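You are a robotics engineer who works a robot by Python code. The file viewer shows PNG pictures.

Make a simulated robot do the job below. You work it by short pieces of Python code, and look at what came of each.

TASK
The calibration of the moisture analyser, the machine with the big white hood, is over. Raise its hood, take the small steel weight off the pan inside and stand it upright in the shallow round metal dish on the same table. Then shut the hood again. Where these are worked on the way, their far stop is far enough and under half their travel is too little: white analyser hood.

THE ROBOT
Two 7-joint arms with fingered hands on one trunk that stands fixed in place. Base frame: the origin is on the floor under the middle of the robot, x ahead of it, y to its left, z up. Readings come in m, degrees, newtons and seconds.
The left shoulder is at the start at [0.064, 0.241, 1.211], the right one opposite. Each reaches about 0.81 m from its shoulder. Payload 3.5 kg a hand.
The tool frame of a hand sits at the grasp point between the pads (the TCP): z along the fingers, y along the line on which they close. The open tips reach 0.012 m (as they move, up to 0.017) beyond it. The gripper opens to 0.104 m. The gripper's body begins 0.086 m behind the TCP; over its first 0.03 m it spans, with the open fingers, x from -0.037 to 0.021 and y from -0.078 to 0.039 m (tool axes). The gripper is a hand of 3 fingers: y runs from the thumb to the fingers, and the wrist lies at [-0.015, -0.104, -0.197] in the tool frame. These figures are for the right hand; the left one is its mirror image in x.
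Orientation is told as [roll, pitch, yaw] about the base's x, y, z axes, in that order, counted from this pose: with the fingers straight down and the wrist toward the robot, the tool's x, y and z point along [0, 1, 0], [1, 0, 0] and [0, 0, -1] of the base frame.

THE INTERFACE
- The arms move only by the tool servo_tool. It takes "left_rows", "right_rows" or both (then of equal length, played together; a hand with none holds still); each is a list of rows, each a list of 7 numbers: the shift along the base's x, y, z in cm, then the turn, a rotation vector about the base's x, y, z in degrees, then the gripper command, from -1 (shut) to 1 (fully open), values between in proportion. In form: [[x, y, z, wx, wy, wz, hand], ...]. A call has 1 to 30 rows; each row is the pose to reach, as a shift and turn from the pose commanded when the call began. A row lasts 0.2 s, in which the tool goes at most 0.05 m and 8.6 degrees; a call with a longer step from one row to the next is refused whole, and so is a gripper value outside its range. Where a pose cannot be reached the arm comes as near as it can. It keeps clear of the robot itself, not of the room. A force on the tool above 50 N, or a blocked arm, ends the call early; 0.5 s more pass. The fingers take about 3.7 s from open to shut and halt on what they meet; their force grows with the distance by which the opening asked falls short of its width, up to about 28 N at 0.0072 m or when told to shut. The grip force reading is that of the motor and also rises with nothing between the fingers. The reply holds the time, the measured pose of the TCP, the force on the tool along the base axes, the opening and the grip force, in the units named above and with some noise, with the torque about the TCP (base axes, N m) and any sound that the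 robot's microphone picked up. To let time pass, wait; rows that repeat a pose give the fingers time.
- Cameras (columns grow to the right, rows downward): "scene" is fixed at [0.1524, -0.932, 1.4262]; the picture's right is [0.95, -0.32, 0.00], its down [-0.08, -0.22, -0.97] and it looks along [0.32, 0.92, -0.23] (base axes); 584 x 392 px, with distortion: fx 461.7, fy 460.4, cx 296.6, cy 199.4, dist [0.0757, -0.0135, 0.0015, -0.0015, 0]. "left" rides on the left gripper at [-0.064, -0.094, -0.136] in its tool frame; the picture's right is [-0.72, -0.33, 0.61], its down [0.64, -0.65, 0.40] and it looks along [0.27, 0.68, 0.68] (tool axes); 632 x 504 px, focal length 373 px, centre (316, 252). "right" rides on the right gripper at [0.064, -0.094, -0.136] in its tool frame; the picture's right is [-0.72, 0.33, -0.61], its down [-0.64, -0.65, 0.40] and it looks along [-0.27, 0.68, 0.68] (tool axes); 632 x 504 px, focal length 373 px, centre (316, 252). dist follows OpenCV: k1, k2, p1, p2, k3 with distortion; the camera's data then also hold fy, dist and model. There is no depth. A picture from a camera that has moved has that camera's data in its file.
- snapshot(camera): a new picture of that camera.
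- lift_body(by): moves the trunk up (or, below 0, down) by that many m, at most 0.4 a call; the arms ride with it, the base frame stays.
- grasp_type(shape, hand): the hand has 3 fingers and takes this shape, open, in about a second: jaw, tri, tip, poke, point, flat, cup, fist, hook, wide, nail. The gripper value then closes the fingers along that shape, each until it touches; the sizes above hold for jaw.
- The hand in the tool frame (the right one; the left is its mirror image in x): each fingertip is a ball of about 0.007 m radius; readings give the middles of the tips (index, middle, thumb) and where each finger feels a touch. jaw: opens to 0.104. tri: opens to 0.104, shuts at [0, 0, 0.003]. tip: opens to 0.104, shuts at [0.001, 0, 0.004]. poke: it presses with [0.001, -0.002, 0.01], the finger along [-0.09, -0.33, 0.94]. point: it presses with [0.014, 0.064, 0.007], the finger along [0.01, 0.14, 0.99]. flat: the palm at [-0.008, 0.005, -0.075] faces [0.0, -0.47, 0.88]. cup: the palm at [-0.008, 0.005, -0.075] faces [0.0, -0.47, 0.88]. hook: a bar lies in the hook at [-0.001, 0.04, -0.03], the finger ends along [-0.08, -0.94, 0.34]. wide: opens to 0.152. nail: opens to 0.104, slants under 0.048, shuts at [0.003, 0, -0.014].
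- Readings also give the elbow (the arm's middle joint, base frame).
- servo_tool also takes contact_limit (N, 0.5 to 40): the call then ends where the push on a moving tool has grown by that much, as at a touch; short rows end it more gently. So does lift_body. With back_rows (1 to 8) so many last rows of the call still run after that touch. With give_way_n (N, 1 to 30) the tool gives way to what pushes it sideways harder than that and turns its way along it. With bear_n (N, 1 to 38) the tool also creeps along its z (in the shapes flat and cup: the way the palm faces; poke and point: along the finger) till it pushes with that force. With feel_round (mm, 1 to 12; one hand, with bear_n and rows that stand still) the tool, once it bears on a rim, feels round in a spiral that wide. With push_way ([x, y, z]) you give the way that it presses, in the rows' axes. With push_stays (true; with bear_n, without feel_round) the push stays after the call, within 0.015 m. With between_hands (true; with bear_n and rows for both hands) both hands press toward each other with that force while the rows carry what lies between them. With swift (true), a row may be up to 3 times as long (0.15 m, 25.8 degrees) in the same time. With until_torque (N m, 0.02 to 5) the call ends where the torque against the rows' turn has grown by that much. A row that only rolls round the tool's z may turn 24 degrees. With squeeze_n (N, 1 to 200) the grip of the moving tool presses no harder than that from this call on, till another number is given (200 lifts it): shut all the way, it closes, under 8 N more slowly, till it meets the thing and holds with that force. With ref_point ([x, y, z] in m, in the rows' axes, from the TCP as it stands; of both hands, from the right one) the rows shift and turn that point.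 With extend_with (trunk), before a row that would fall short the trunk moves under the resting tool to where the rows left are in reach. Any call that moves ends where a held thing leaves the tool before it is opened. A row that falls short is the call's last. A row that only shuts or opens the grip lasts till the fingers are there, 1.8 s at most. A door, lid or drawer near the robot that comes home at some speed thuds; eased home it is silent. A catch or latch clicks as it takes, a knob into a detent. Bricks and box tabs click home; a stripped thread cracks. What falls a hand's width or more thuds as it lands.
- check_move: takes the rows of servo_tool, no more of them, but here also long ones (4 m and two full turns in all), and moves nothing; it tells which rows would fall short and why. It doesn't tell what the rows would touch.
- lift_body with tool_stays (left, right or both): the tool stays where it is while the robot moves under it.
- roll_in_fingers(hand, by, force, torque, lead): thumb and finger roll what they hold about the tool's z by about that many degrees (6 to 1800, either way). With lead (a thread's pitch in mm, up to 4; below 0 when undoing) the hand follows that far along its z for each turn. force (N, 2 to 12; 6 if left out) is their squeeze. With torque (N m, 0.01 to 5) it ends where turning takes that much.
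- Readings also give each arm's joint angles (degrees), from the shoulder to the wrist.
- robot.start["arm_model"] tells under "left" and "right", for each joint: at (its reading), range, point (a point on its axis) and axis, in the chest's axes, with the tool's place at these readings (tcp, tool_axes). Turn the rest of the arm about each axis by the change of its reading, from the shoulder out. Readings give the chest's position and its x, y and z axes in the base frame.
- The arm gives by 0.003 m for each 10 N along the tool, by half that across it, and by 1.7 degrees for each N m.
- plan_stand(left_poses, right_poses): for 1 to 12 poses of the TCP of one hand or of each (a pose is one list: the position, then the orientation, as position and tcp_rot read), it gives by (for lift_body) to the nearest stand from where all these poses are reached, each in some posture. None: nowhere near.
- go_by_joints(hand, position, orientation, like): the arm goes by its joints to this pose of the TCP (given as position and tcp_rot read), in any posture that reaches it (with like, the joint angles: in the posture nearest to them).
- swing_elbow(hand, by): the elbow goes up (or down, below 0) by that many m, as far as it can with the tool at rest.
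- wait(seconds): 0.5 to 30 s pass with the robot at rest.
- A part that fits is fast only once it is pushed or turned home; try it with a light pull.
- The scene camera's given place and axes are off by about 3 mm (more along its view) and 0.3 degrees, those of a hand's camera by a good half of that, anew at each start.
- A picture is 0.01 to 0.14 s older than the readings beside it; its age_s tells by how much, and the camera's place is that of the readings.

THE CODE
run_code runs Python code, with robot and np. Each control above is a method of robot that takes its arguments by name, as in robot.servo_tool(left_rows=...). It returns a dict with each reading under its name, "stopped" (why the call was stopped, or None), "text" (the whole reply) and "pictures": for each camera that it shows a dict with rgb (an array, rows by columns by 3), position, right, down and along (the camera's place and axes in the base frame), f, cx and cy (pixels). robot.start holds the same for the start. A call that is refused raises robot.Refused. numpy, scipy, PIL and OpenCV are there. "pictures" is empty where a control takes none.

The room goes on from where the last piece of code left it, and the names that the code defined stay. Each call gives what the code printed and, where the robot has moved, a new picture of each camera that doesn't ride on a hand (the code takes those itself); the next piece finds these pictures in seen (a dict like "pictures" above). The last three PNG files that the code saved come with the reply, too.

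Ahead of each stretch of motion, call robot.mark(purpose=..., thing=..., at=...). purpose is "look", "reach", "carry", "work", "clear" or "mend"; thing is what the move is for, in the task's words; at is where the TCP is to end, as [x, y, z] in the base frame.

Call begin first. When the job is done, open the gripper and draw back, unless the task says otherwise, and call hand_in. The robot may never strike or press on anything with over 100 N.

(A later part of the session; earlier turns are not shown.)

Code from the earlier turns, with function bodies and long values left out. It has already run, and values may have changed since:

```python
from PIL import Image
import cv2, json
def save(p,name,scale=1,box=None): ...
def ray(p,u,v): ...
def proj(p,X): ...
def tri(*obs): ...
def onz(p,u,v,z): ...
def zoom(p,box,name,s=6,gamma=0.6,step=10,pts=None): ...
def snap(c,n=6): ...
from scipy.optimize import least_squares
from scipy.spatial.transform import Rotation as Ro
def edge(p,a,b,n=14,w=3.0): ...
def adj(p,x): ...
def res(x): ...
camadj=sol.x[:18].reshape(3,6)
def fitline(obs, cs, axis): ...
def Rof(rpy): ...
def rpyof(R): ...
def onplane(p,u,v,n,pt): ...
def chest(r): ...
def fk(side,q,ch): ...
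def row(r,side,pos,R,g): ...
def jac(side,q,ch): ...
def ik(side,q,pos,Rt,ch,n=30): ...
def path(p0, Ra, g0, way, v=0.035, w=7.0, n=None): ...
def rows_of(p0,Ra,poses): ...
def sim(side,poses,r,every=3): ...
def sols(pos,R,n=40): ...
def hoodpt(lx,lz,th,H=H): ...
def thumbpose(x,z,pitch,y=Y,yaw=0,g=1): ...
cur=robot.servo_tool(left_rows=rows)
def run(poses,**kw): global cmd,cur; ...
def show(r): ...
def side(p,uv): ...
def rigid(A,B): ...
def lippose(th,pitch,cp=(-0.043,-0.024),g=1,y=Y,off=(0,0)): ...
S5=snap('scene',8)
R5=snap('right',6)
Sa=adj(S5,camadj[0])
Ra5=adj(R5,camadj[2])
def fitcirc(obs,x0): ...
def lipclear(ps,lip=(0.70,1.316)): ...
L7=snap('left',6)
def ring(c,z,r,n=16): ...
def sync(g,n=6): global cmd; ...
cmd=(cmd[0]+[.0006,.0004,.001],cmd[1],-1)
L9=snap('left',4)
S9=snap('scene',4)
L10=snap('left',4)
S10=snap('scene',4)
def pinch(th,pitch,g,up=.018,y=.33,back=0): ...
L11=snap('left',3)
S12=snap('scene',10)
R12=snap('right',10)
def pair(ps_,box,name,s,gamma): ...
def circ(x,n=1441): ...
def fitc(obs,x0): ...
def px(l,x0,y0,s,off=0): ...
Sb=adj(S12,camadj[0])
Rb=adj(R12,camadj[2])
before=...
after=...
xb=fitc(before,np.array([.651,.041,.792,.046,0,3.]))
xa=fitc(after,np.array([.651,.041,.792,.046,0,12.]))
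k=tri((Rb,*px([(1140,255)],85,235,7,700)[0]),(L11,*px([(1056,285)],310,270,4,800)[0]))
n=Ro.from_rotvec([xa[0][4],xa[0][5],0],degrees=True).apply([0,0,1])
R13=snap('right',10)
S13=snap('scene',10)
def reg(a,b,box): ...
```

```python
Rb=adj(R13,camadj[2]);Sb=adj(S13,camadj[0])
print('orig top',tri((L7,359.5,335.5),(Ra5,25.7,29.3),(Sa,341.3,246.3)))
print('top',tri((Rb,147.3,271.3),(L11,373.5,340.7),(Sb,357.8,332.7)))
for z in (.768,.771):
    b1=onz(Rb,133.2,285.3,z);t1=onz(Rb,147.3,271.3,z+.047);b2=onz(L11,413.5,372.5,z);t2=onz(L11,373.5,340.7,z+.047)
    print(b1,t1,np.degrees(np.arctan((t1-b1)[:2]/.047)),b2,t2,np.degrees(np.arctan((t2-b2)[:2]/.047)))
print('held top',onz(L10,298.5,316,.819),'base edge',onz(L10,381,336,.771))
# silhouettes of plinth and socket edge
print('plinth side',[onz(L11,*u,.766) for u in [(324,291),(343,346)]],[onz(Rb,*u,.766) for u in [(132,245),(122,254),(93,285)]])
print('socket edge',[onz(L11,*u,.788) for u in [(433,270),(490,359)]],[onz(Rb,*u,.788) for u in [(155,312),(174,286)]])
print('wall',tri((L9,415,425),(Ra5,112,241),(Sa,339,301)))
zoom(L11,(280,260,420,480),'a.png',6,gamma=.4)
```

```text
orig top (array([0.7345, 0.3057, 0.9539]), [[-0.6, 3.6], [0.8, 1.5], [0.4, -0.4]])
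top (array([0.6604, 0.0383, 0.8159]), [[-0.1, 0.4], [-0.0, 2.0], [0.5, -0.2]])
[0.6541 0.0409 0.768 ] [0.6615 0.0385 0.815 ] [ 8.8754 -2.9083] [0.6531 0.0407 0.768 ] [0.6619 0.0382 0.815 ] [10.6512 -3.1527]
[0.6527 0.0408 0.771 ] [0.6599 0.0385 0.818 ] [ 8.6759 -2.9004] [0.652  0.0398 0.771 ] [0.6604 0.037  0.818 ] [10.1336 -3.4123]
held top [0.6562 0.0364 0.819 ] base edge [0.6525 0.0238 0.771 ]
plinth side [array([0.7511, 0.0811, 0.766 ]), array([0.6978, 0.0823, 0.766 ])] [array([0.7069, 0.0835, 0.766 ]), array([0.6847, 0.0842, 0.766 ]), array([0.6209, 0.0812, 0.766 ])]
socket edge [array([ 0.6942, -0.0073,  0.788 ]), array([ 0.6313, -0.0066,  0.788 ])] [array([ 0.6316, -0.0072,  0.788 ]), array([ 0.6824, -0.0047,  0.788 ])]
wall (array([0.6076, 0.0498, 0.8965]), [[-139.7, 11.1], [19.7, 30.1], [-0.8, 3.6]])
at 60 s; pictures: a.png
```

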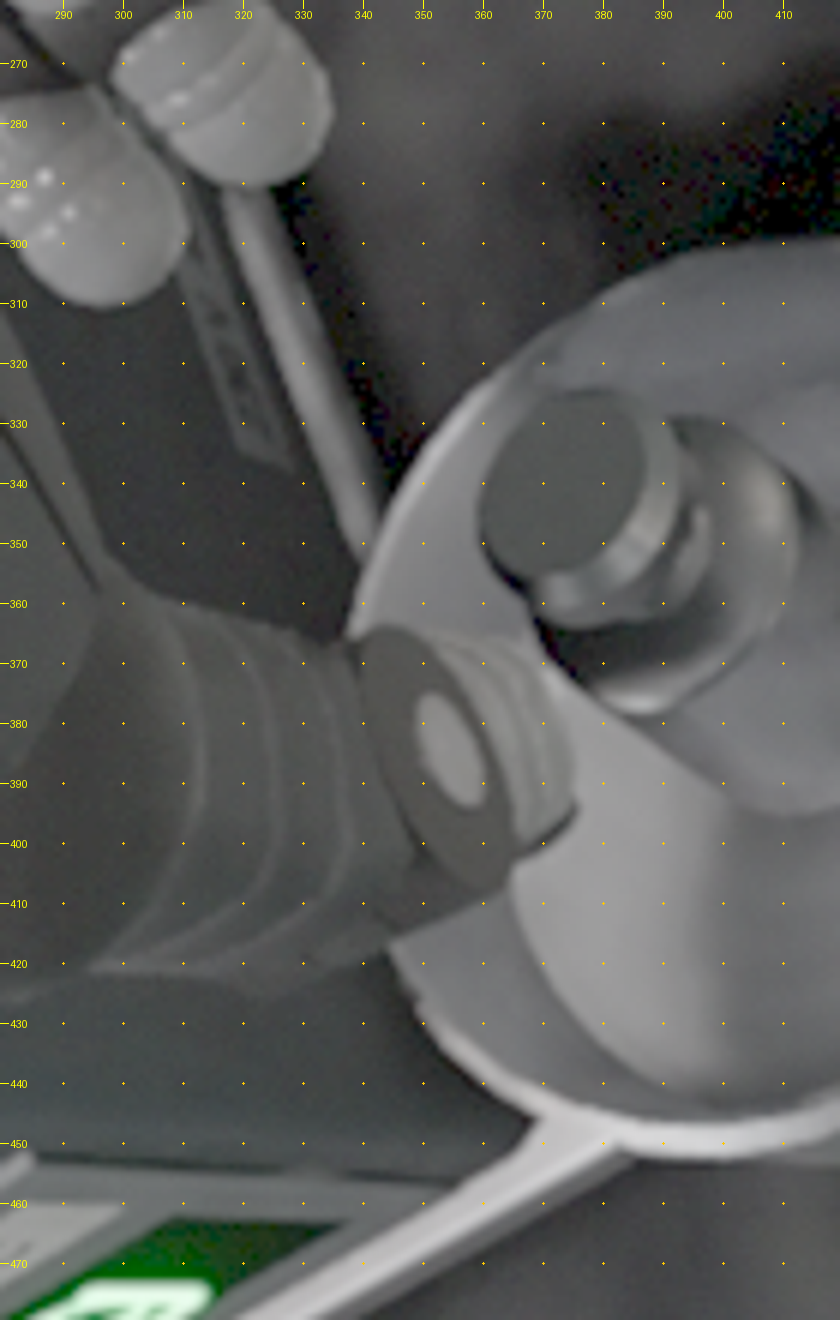

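```python
Rt=Ro.from_rotvec([2.8,9.4,0],degrees=True).as_matrix()@Rof([0,0,3])
nn=-Rt[:,2];Wb=np.array([.6527,.0405,.7705])
G2=Wb+nn*.028-Rt[:,0]*.002+Rt[:,1]*.0005;print(G2,nn)
way=[(np.array([.62,.32,1.20]),Rof([0,-80,-3]),-.15),(np.array([.61,.24,1.04]),Rof([0,-42,-12]),-.15),(np.array([.645,.07,.945]),Rof([0,-10,-8]),-.21),(G2+nn*.09,Rof([2,5,1]),-.21),(G2+nn*.045,Rt,-.21)]
ps=path(*cmd,way);print(len(ps),min(lipclear(ps)),np.array([p for p,R,g in ps[-8:]]))
t=robot.check_move(left_rows=rows_of(cmd[0],cmd[1],ps+[(G2,Rt,-.21)]))['text'];assert t.startswith('every'),t
robot.mark(purpose='mend',thing='small steel weight',at=G2.tolist())
run(ps);print(cmd[0])
L14=snap('left',5)
zoom(L14,(250,230,520,504),'a.png',4,gamma=.45,step=20,pts=np.vstack([circ(xa[0],40),circ(np.r_[Wb,.014,2.8,9.4],16),circ(np.r_[Wb+nn*.0475,.0085,2.8,9.4],16)]))
```

```text
[0.6579 0.0372 0.7979] [ 0.1633 -0.0486  0.9854]
23 0.053 [[0.6323 0.1091 0.9712]
 [0.6396 0.0843 0.957 ]
 [0.647  0.066  0.9408]
 [0.658  0.0495 0.9236]
 [0.6689 0.0367 0.9045]
 [0.6724 0.0328 0.8818]
 [0.6689 0.0335 0.8569]
 [0.6652 0.035  0.8422]]
clock: 65.3
left_position: [0.6651, 0.0363, 0.8418]
left_tcp_rot: [3.3, 9.3, 3.1]
left_ft_force: [0.2, -0.2, -0.2]
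left_ft_torque: [0.0, 0.0, -0.02]
left_opening: 0.0414
left_grip_force: 0.0
left_shape: jaw
left_fingertips: [[-0.0054, 0.0276, 0.0044], [0.0112, 0.0272, 0.0047], [-0.0001, -0.0286, 0.0025]]
left_joint angles: [127.2, 8.5, -110.0, 72.5, 85.1, -70.5, 67.7]
left_elbow: [0.4284, 0.258, 1.0922]
left joints allow a turn about the tool's z of: [90.0, -50.0] 
stopped None
tips [[0.6918 0.0326 0.8327]
 [0.6906 0.0492 0.8334]
 [0.6365 0.0348 0.844 ]]
[0.6652 0.035  0.8422]
at 65 s; pictures: scene, a.png
```

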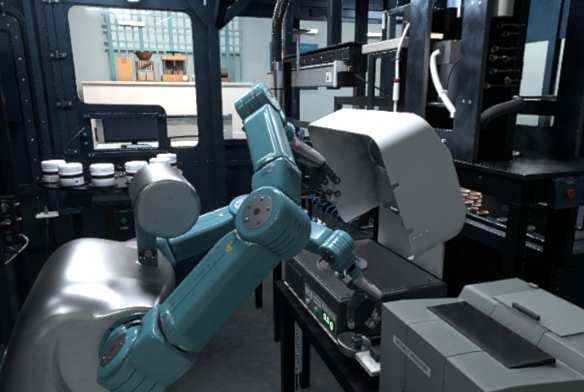

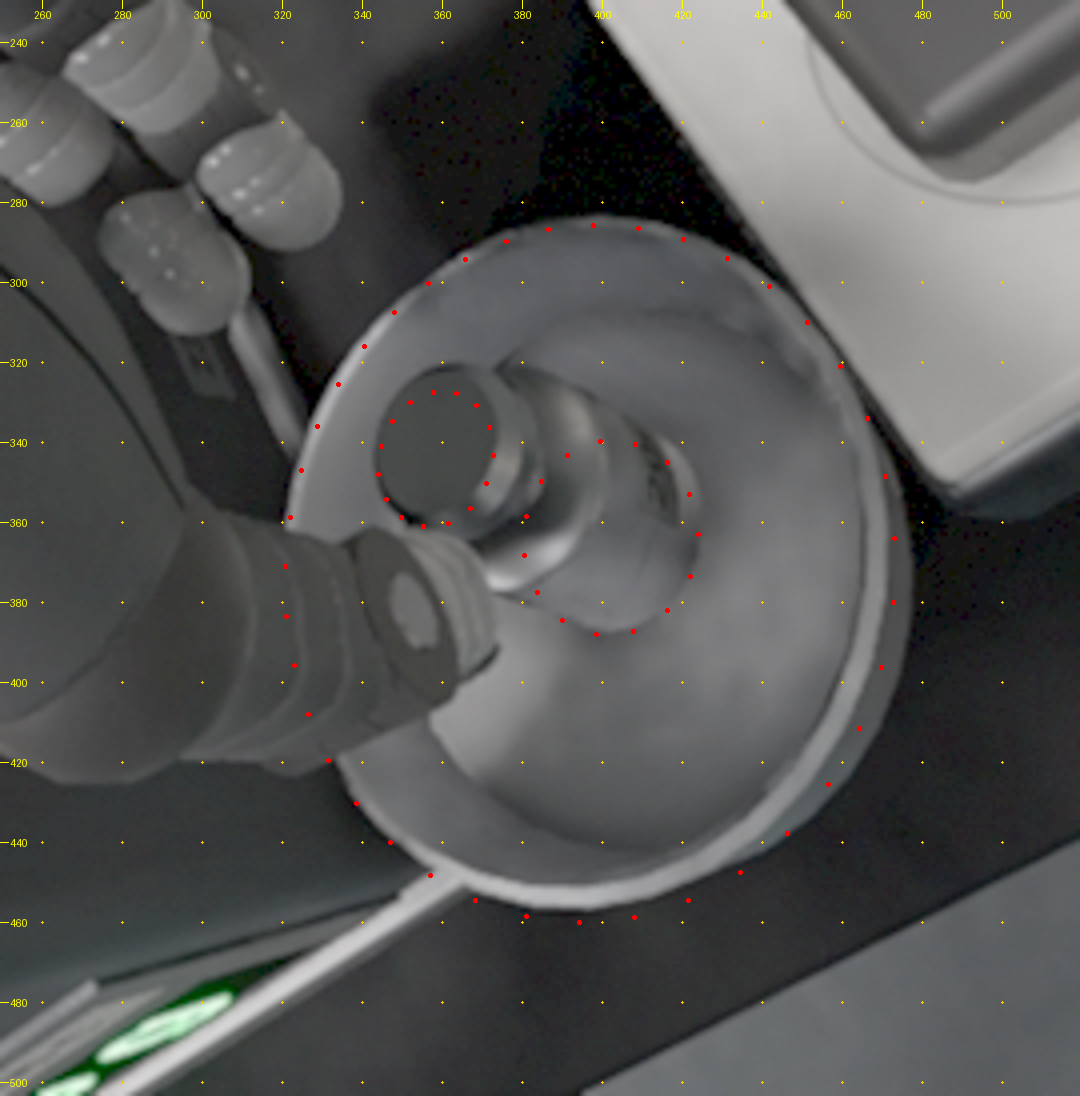

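```python
G2c=G2+[.0012,-.0005,0]
robot.mark(purpose='mend',thing='small steel weight',at=G2c.tolist())
ps=path(*cmd,[(G2c,Rt,-.21)],n=4)
run(ps+[(G2c,Rt,-1)]*3,squeeze_n=12)
L15=snap('left',3)
assert not cur['stopped'] and .019<cur['left_opening']<.028
piv=np.array([.6515,.0405,.79])
def about(a):
    Q=Ro.from_rotvec([0,-a,0],degrees=True).as_matrix();return (piv+Q@(G2c-piv),Q@Rt,-1)
ps=[about(a) for a in (2,5,8,10)]
Ru=Ro.from_rotvec([1.5,0,0],degrees=True).as_matrix()@Rof([0,0,3])
ps+=[(ps[-1][0]+[-.001,0,.004],Ru,-1),(np.array([.6525,.0378,ps[-1][0][2]+.005]),Ru,-1)]
robot.mark(purpose='mend',thing='small steel weight',at=ps[-1][0].tolist())
run(ps);print(cmd[0])
L16=snap('left',6);S16=snap('scene',8)
pair([L10,L16],(260,240,450,470),'a.png',4,.4)
pair([S10,S13,S16],(325,315,380,370),'b.png',9,.45)
zoom(L16,(250,240,470,470),'c.png',5,gamma=.4,pts=circ(xb[0],40))
```

```text
clock: 69.0
left_position: [0.6593, 0.0371, 0.7979]
left_tcp_rot: [3.2, 9.3, 3.1]
left_ft_force: [0.5, -0.7, -0.8]
left_mean force: [0.52, 0.21, -0.14]
left_ft_torque: [-0.01, 0.03, -0.02]
left_opening: 0.0244
left_grip_force: 10.8
left_shape: jaw
left_fingertips: [[-0.0054, 0.0276, 0.0044], [0.0109, 0.0214, 0.0045], [0.0005, -0.0111, 0.002]]
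left_touch: [[-0.0069, 0.0233, 0.0033], [0.0074, 0.0171, 0.0035], [-0.0027, -0.0053, 0.0033]]
left_joint angles: [124.6, 8.8, -113.8, 75.7, 82.0, -66.2, 72.5]
left_elbow: [0.4327, 0.2635, 1.0766]
left joints allow a turn about the tool's z of: [90.0, -60.0] 
stopped None
tips [[0.686  0.0334 0.7888]
 [0.6792 0.0493 0.7906]
 [0.648  0.0371 0.7978]]
clock: 70.7
left_position: [0.6536, 0.0391, 0.8034]
left_tcp_rot: [1.4, -0.4, 3.0]
left_ft_force: [-0.5, -0.1, -2.4]
left_ft_torque: [0.01, 0.0, 0.03]
left_opening: 0.0246
left_grip_force: 12.6
left_shape: jaw
left_fingertips: [[-0.0056, 0.0273, 0.0045], [0.0107, 0.0193, 0.0039], [0.0005, -0.0111, 0.002]]
left_touch: [[-0.0061, 0.0225, 0.0032], [0.0061, 0.0157, 0.0028], [-0.0021, -0.0059, 0.0039]]
left_joint angles: [127.4, 12.3, -116.2, 88.8, 69.2, -63.8, 87.9]
left_elbow: [0.4274, 0.2792, 1.0929]
left joints allow a turn about the tool's z of: [110.0, -80.0] 
stopped None
tips [[0.6812 0.035  0.799 ]
 [0.6723 0.0509 0.7999]
 [0.6425 0.0391 0.8013]]
[0.6525 0.0378 0.8041]
at 71 s; pictures: scene, a.png, b.png, c.png
```

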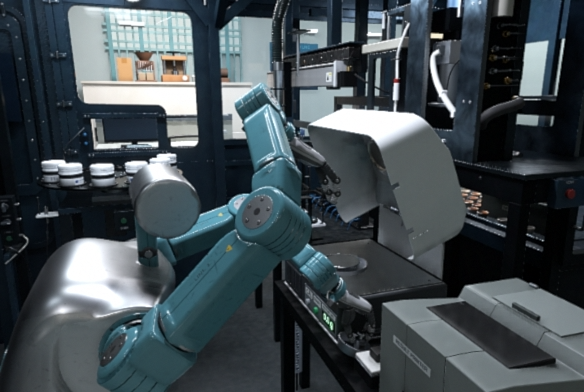

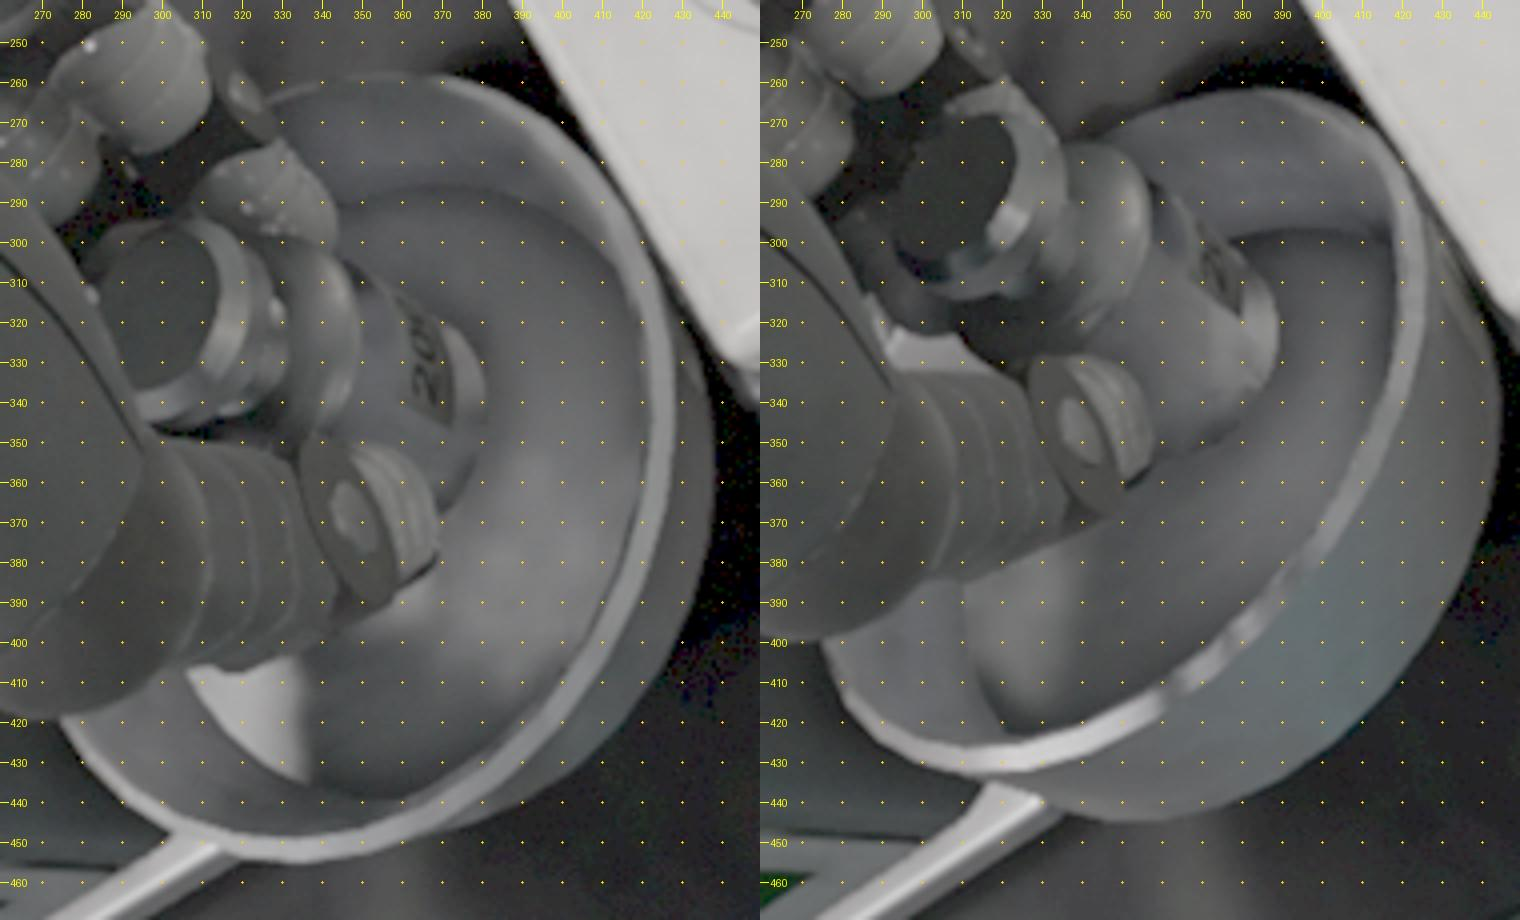

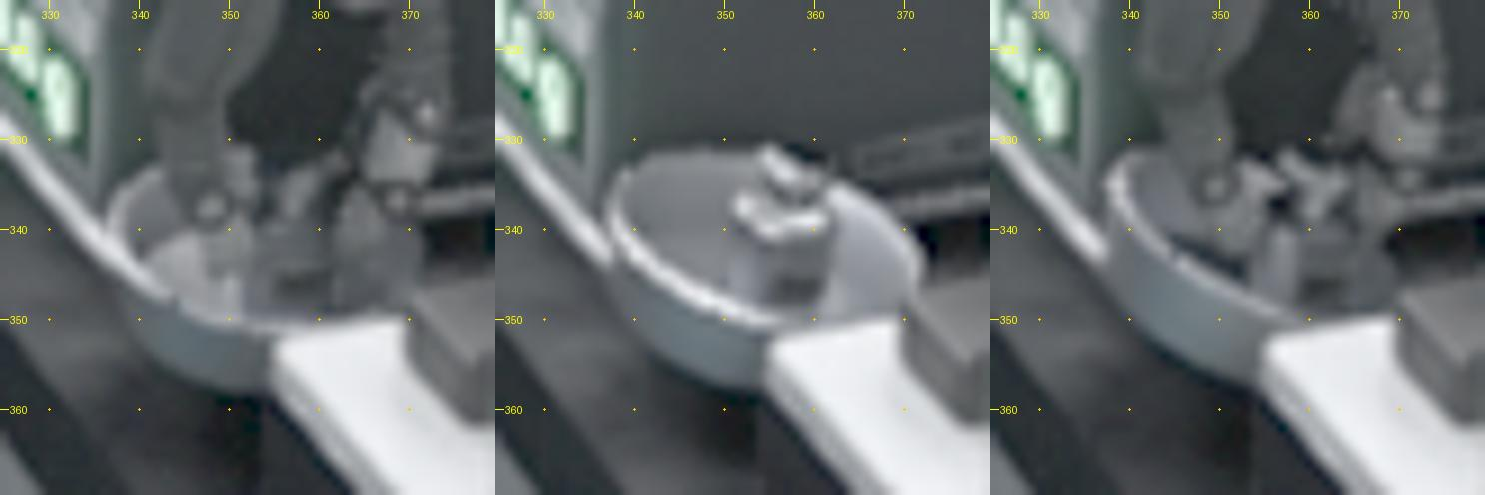

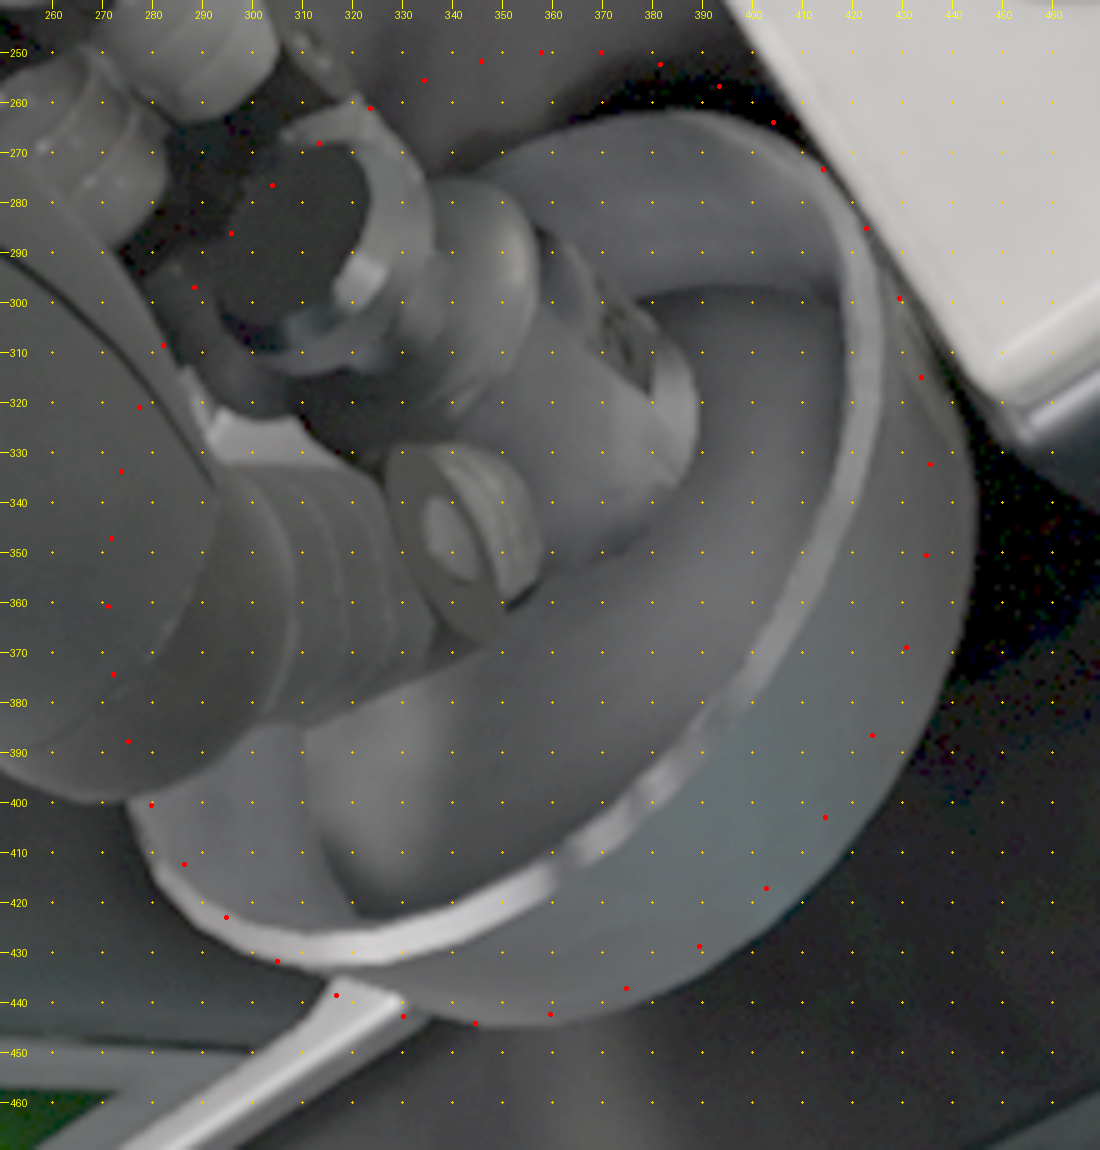

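```python
def fitfix(obs,x0,rad=.0457,c0=np.array([.6515,.0405,.7915]),sig=.002):
    def r(x):
        xx=np.r_[x[:3],rad,x[3:]];out=[];c=circ(xx,361)
        for p,uv in obs:
            q=proj(p,c).astype(np.float32)
            for u,v in uv: out.append(cv2.pointPolygonTest(q.reshape(-1,1,2),(float(u),float(v)),True))
        return np.r_[out,(x[:3]-c0)/sig]
    s=least_squares(r,x0,x_scale=[.001]*3+[1,1],jac=lambda x:np.array([(r(x+d)-r(x-d))/(2*d.sum()) for d in np.diag([1e-4]*3+[.2,.2])]).T);return s.x,np.abs(s.fun).max()
x0=np.array([.6515,.0405,.7915,2,5.])
d10=fitfix([(L10,px([(385,127),(540,88),(700,112),(820,225),(885,400),(893,530),(855,750),(740,960),(580,1055),(420,1080),(250,1035),(125,900)],250,240,5))],x0)
d14=fitfix([(L14,px([(600,213),(760,262),(865,420),(888,560),(845,750),(720,875),(570,910),(420,865),(335,755),(287,510),(350,360),(470,248)],250,230,4))],x0)
d16=fitfix([(L16,px([(490,170),(590,120),(690,108),(800,150),(870,260),(883,380),(830,560),(720,760),(560,895),(350,970),(200,935),(130,810)],250,240,5))],x0)
print(d10,d14,d16)
pair([L14,L15,L16],(280,245,440,405),'a.png',4,.4)
zoom(L16,(280,250,400,370),'b.png',9,gamma=.5,step=5)
zoom(L14,(330,305,440,400),'c.png',9,gamma=.5,step=5)
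```

```text
(array([0.6497, 0.0383, 0.7928, 1.0065, 0.6068]), np.float64(3.0251328885566355)) (array([0.6522, 0.0398, 0.7919, 0.9698, 9.0786]), np.float64(1.3410188374447736)) (array([ 0.6515,  0.0403,  0.792 ,  2.2105, 19.8174]), np.float64(1.4795181160592217))
at 71 s; pictures: a.png, b.png, c.png
```

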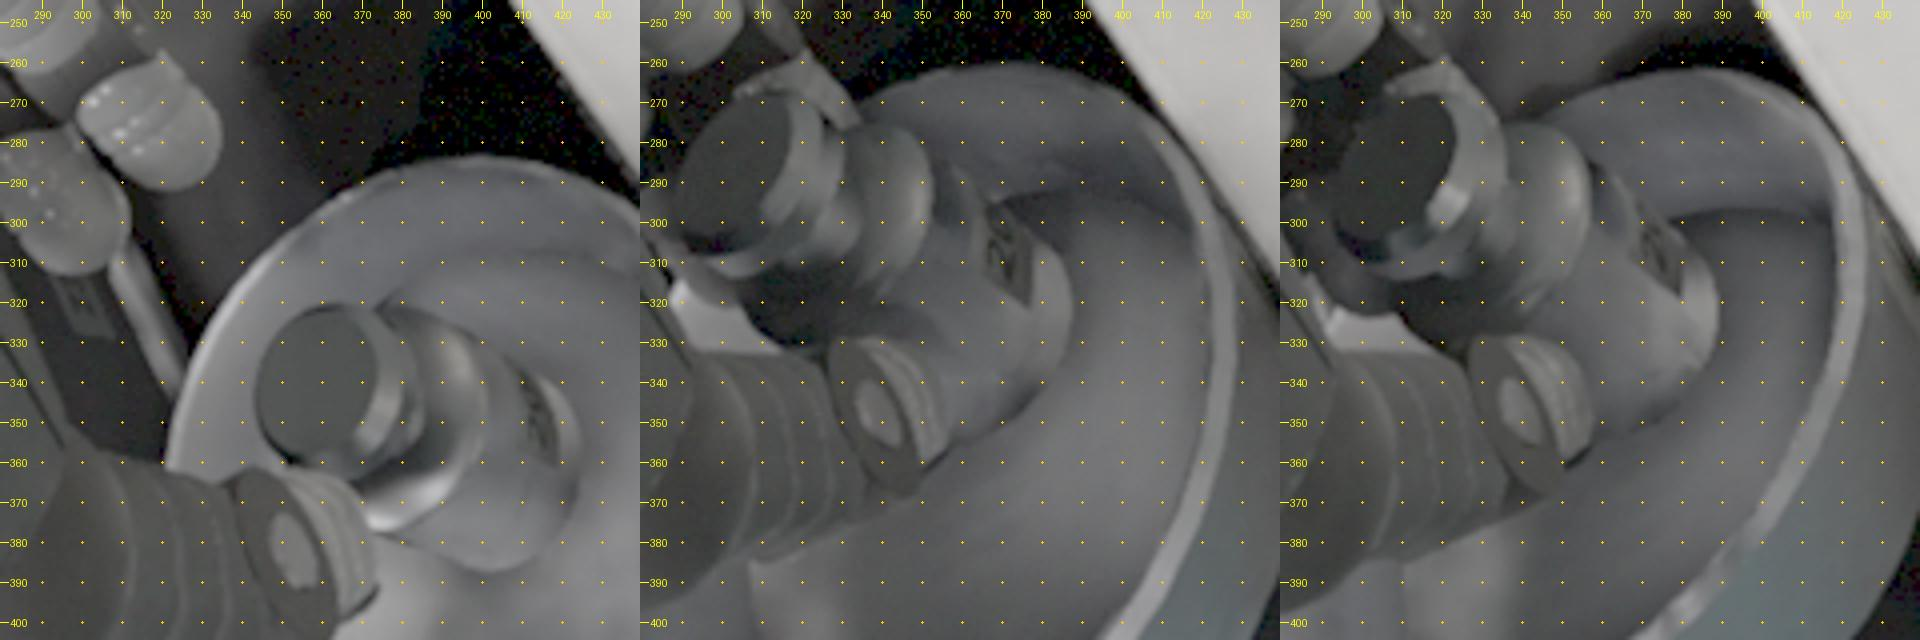

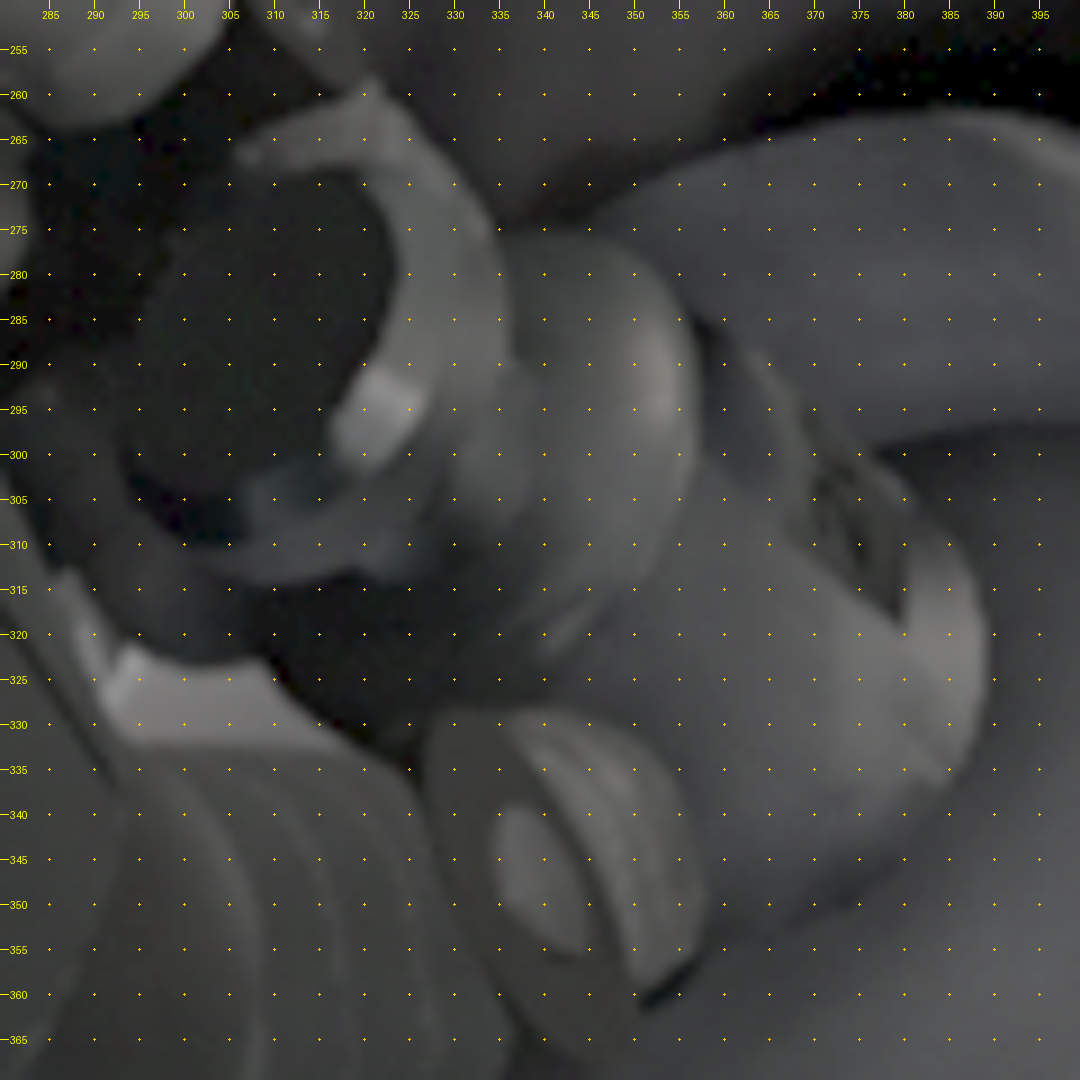

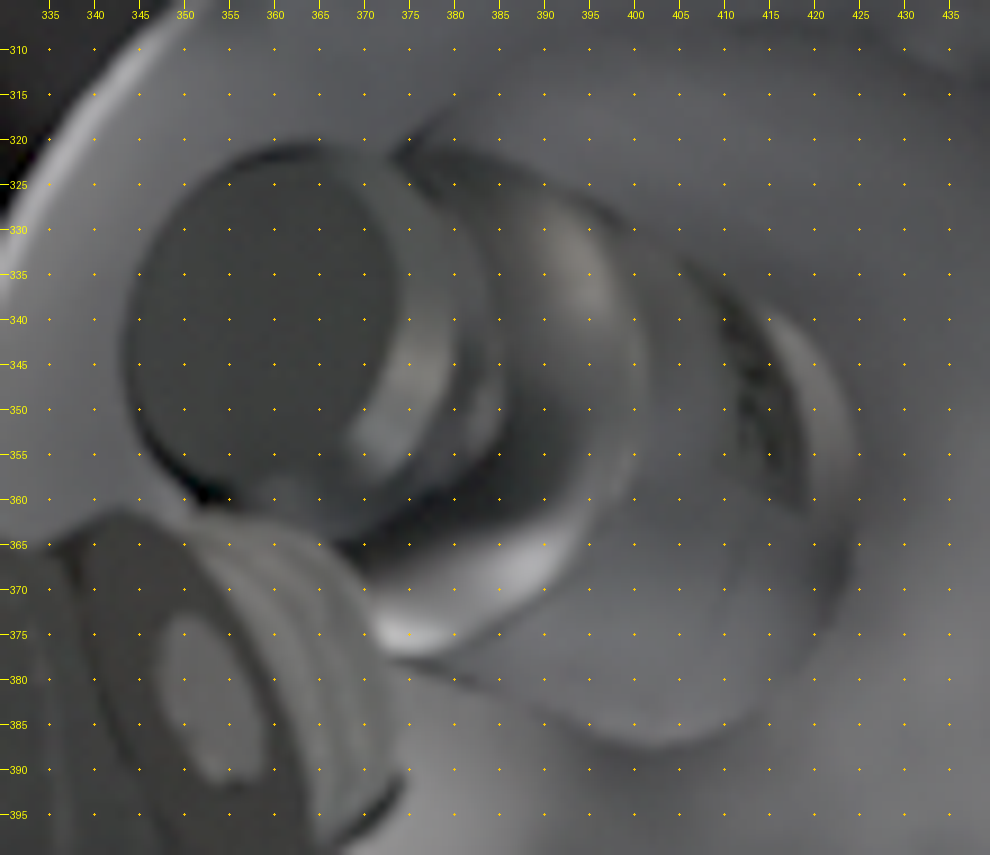

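```python
def wfit(p,top,body,x0,tips=None,prior=None,dims=(.0092,.014,.047),freedims=False):
    def r(x):
        d=x[5:] if freedims else dims
        n=Ro.from_rotvec([x[3],x[4],0],degrees=True).apply([0,0,1]);out=[]
        q=proj(p,circ(np.r_[x[:3]+n*d[2],d[0],x[3:5]],121)).astype(np.float32)
        for u,v in top: out.append(cv2.pointPolygonTest(q.reshape(-1,1,2),(float(u),float(v)),True))
        q=cv2.convexHull(proj(p,np.vstack([circ(np.r_[x[:3]+n*h,d[1],x[3:5]],121) for h in (0.0005,.03)])).astype(np.float32))
        for u,v in body: out.append(cv2.pointPolygonTest(q,(float(u),float(v)),True))
        if tips is not None:
            for t in tips: out.append((np.linalg.norm(np.cross(t-x[:3],n))-.0195)/.0007)
        if prior is not None: out+=list(prior(x))
        return np.array(out)
    st_=[1e-4]*3+[.2,.2]+([1e-4]*3 if freedims else [])
    s=least_squares(r,x0,x_scale=st_,jac=lambda x:np.array([(r(x+d)-r(x-d))/(2*d.sum()) for d in np.diag(st_)]).T);return s.x,s.fun.round(1)
top14=[(343.3,345),(346,331),(353,323.5),(362,321),(370,327),(374,338),(370,350),(362,357),(352,358.5),(346,354)]
body14=[(398,329),(410,336.5),(420,344),(424.8,355),(423.5,370),(416,382),(402,387.6),(390,384),(378,379)]
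w14=wfit(L14,top14,body14,np.array([.653,.04,.7705,2,9,.0092,.014,.047]),prior=lambda x:[(x[2]-.7705)/.0005,(x[3]-2)/1,(x[4]-9.2)/1,(x[7]-.047)/.001],freedims=True);print(w14)
top16=[(293,298),(295.5,285),(301,274.5),(308,269.3),(316,268),(321.5,271.5),(323.8,279),(321.5,289),(315.5,299),(306,305),(298,304.5)]
body16=[(364,289),(373,297.5),(383,306.5),(388,314),(389.3,323),(386.5,334.5),(379,345),(369,352),(359,354.5)]
tips=np.array(cur['left_position'])+np.array(cur['left_fingertips'])@Rof(cur['left_tcp_rot']).T
w16=wfit(L16,top16,body16,np.array([.66,.04,.775,2,5.]),tips=tips,dims=w14[0][5:]);print(w16)
print(wfit(L16,top16,body16,np.array([.66,.04,.775,2,5.]),dims=w14[0][5:]))
def wpts(x,d=w14[0][5:]):
    n=Ro.from_rotvec([x[3],x[4],0],degrees=True).apply([0,0,1])
    return np.vstack([circ(np.r_[x[:3]+n*h,r_,x[3:5]],25) for h,r_ in ((0,d[1]),(.03,d[1]),(d[2],d[0]))])
zoom(L16,(280,250,400,370),'b.png',8,gamma=.5,step=5,pts=wpts(w16[0]))
zoom(adj(S16,camadj[0]),(330,315,380,365),'a.png',18,gamma=.5,step=5,pts=wpts(w16[0]))
```

```text
(array([ 0.6539,  0.0394,  0.7705,  2.4422, 10.3354,  0.0094,  0.0149,  0.0474]), array([ 0.7,  0.2, -0.2, -0.8,  0.5, -0.1,  0.2,  0.4, -0.4, -0.2, -0.1,  0.3,  0.1,  0.1,  0.2, -0.5, -0.7,  0. ,  0.6,  0. ,  0.4,  1.1,  0.4]))
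(array([0.6593, 0.0352, 0.7739, 3.8312, 6.4202]), array([ 1. ,  1.7,  0.1, -0.2,  0.1,  0.6,  0.7,  0.7, -0.1,  0. ,  0.7, -0.7,  0.1,  0.5,  0.1, -0.1,  0. ,  0.5,  0.6,  0.2, -0.8,  0.9,  1.5]))
(array([0.6605, 0.0358, 0.7718, 3.2228, 7.2992]), array([ 0.4,  1. , -0.5, -0.7, -0.2,  0.5,  0.5,  0.3, -0.5, -0.4,  0.2, -0.8,  0.1,  0.6,  0.1, -0.1, -0.2,  0.2,  0.2, -0.3]))
at 71 s; pictures: b.png, a.png
```

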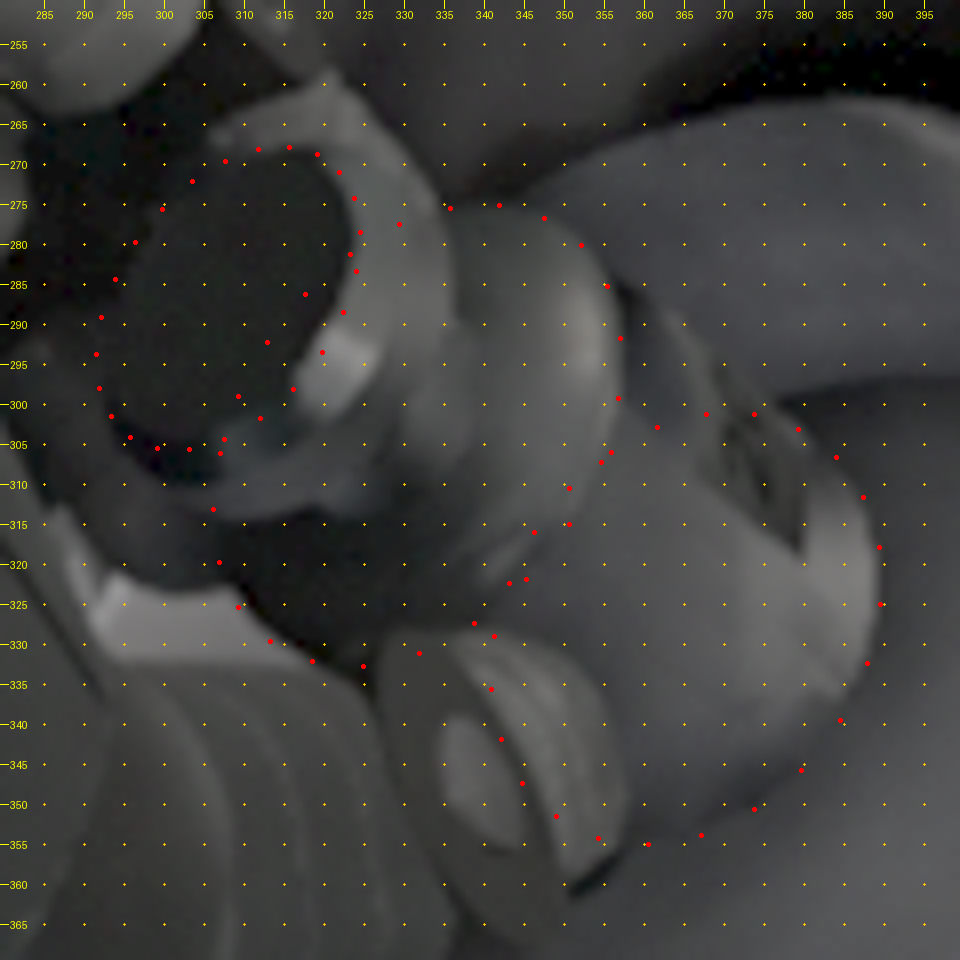

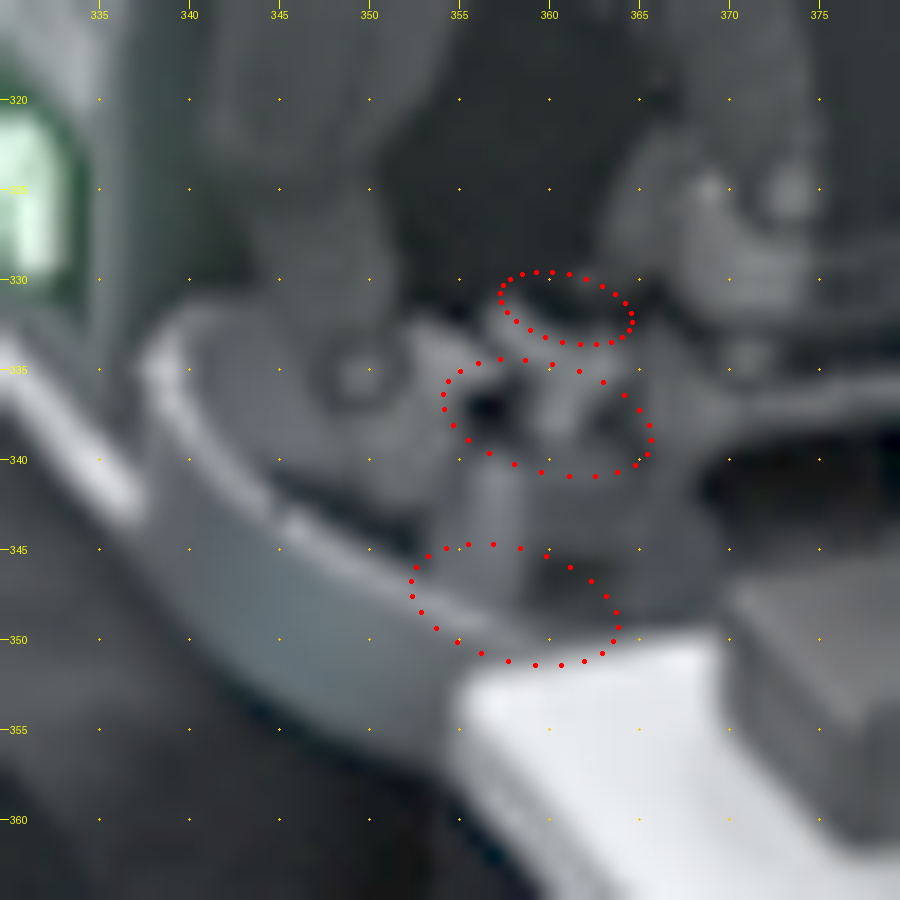

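```python
pm=np.array(cur['left_position']);Rm=Rof(cur['left_tcp_rot']);cmd=(pm,Rm,-1)
wb=np.array([.6596,.0354,.7735]);wR=Ro.from_rotvec([3.6,6.7,0],degrees=True).as_matrix()
def wpose(b,rx=2.,ry=0.,g=-1):
    Q=Ro.from_rotvec([rx,ry,0],degrees=True).as_matrix()@wR.T
    return (np.array(b)+Q@(pm-wb),Q@Rm,g)
def arcb(a):
    a=np.radians(a);return [.6513+.0148-.0148*np.cos(a)-.0205*np.sin(a),.038,.792+.0148*np.sin(a)-.0205*np.cos(a)]
ps=[wpose([.657,.036,.779],3,4),wpose([.651,.0375,.782],2.3,1.2),wpose([.646,.038,.781])]+[wpose(arcb(a)) for a in (19,14,9,5,2,0)]
print(np.array([p for p,R,g in ps]))
robot.mark(purpose='mend',thing='small steel weight',at=ps[-1][0].tolist())
run(ps,contact_limit=6)
L17=snap('left',6);S17=snap('scene',8)
pair([S10,S16,S17],(325,315,380,370),'b.png',9,.45)
zoom(L17,(250,230,470,470),'c.png',5,gamma=.4,pts=np.vstack([circ(np.array([.6515,.0403,.792,.0457,2,0]),40),wpts(np.r_[arcb(0),2,0])]))
```

```text
[[0.6496 0.04   0.8085]
 [0.6422 0.0419 0.8111]
 [0.6366 0.0425 0.8099]
 [0.636  0.0425 0.8063]
 [0.6373 0.0425 0.8046]
 [0.6388 0.0425 0.8029]
 [0.6401 0.0425 0.8017]
 [0.6412 0.0425 0.8009]
 [0.6419 0.0425 0.8004]]
clock: 73.5
left_position: [0.6407, 0.0415, 0.8058]
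left_tcp_rot: [-0.4, -6.4, 3.0]
left_ft_force: [1.1, -0.5, 1.8]
left_ft_torque: [-0.01, 0.01, -0.03]
left_opening: 0.0237
left_grip_force: 12.4
left_shape: jaw
left_fingertips: [[-0.0067, 0.028, 0.0038], [0.0108, 0.0179, 0.0027], [-0.0011, -0.0093, 0.0016]]
left_touch: [[-0.0064, 0.0242, 0.0027], [0.0062, 0.0161, 0.0032], [-0.0029, -0.0046, 0.0031]]
left_joint angles: [129.7, 15.0, -118.4, 99.1, 59.1, -64.2, 100.2]
left_elbow: [0.4211, 0.2944, 1.096]
left joints allow a turn about the tool's z of: [50.0, -100.0]
stopped in row 9 (left hand): the force on the tool changed by as much as was asked; the commanded pose now lies on the row's line, as far along as the tool got 
stopped stopped in row 9 (left hand): the force on the tool changed by as much as was asked; the commanded pose now lies on the row's line, as far along as the tool got
tips [[0.6693 0.0363 0.8052]
 [0.6582 0.0532 0.805 ]
 [0.6317 0.0399 0.8032]]
at 73 s; pictures: scene, b.png, c.png
```

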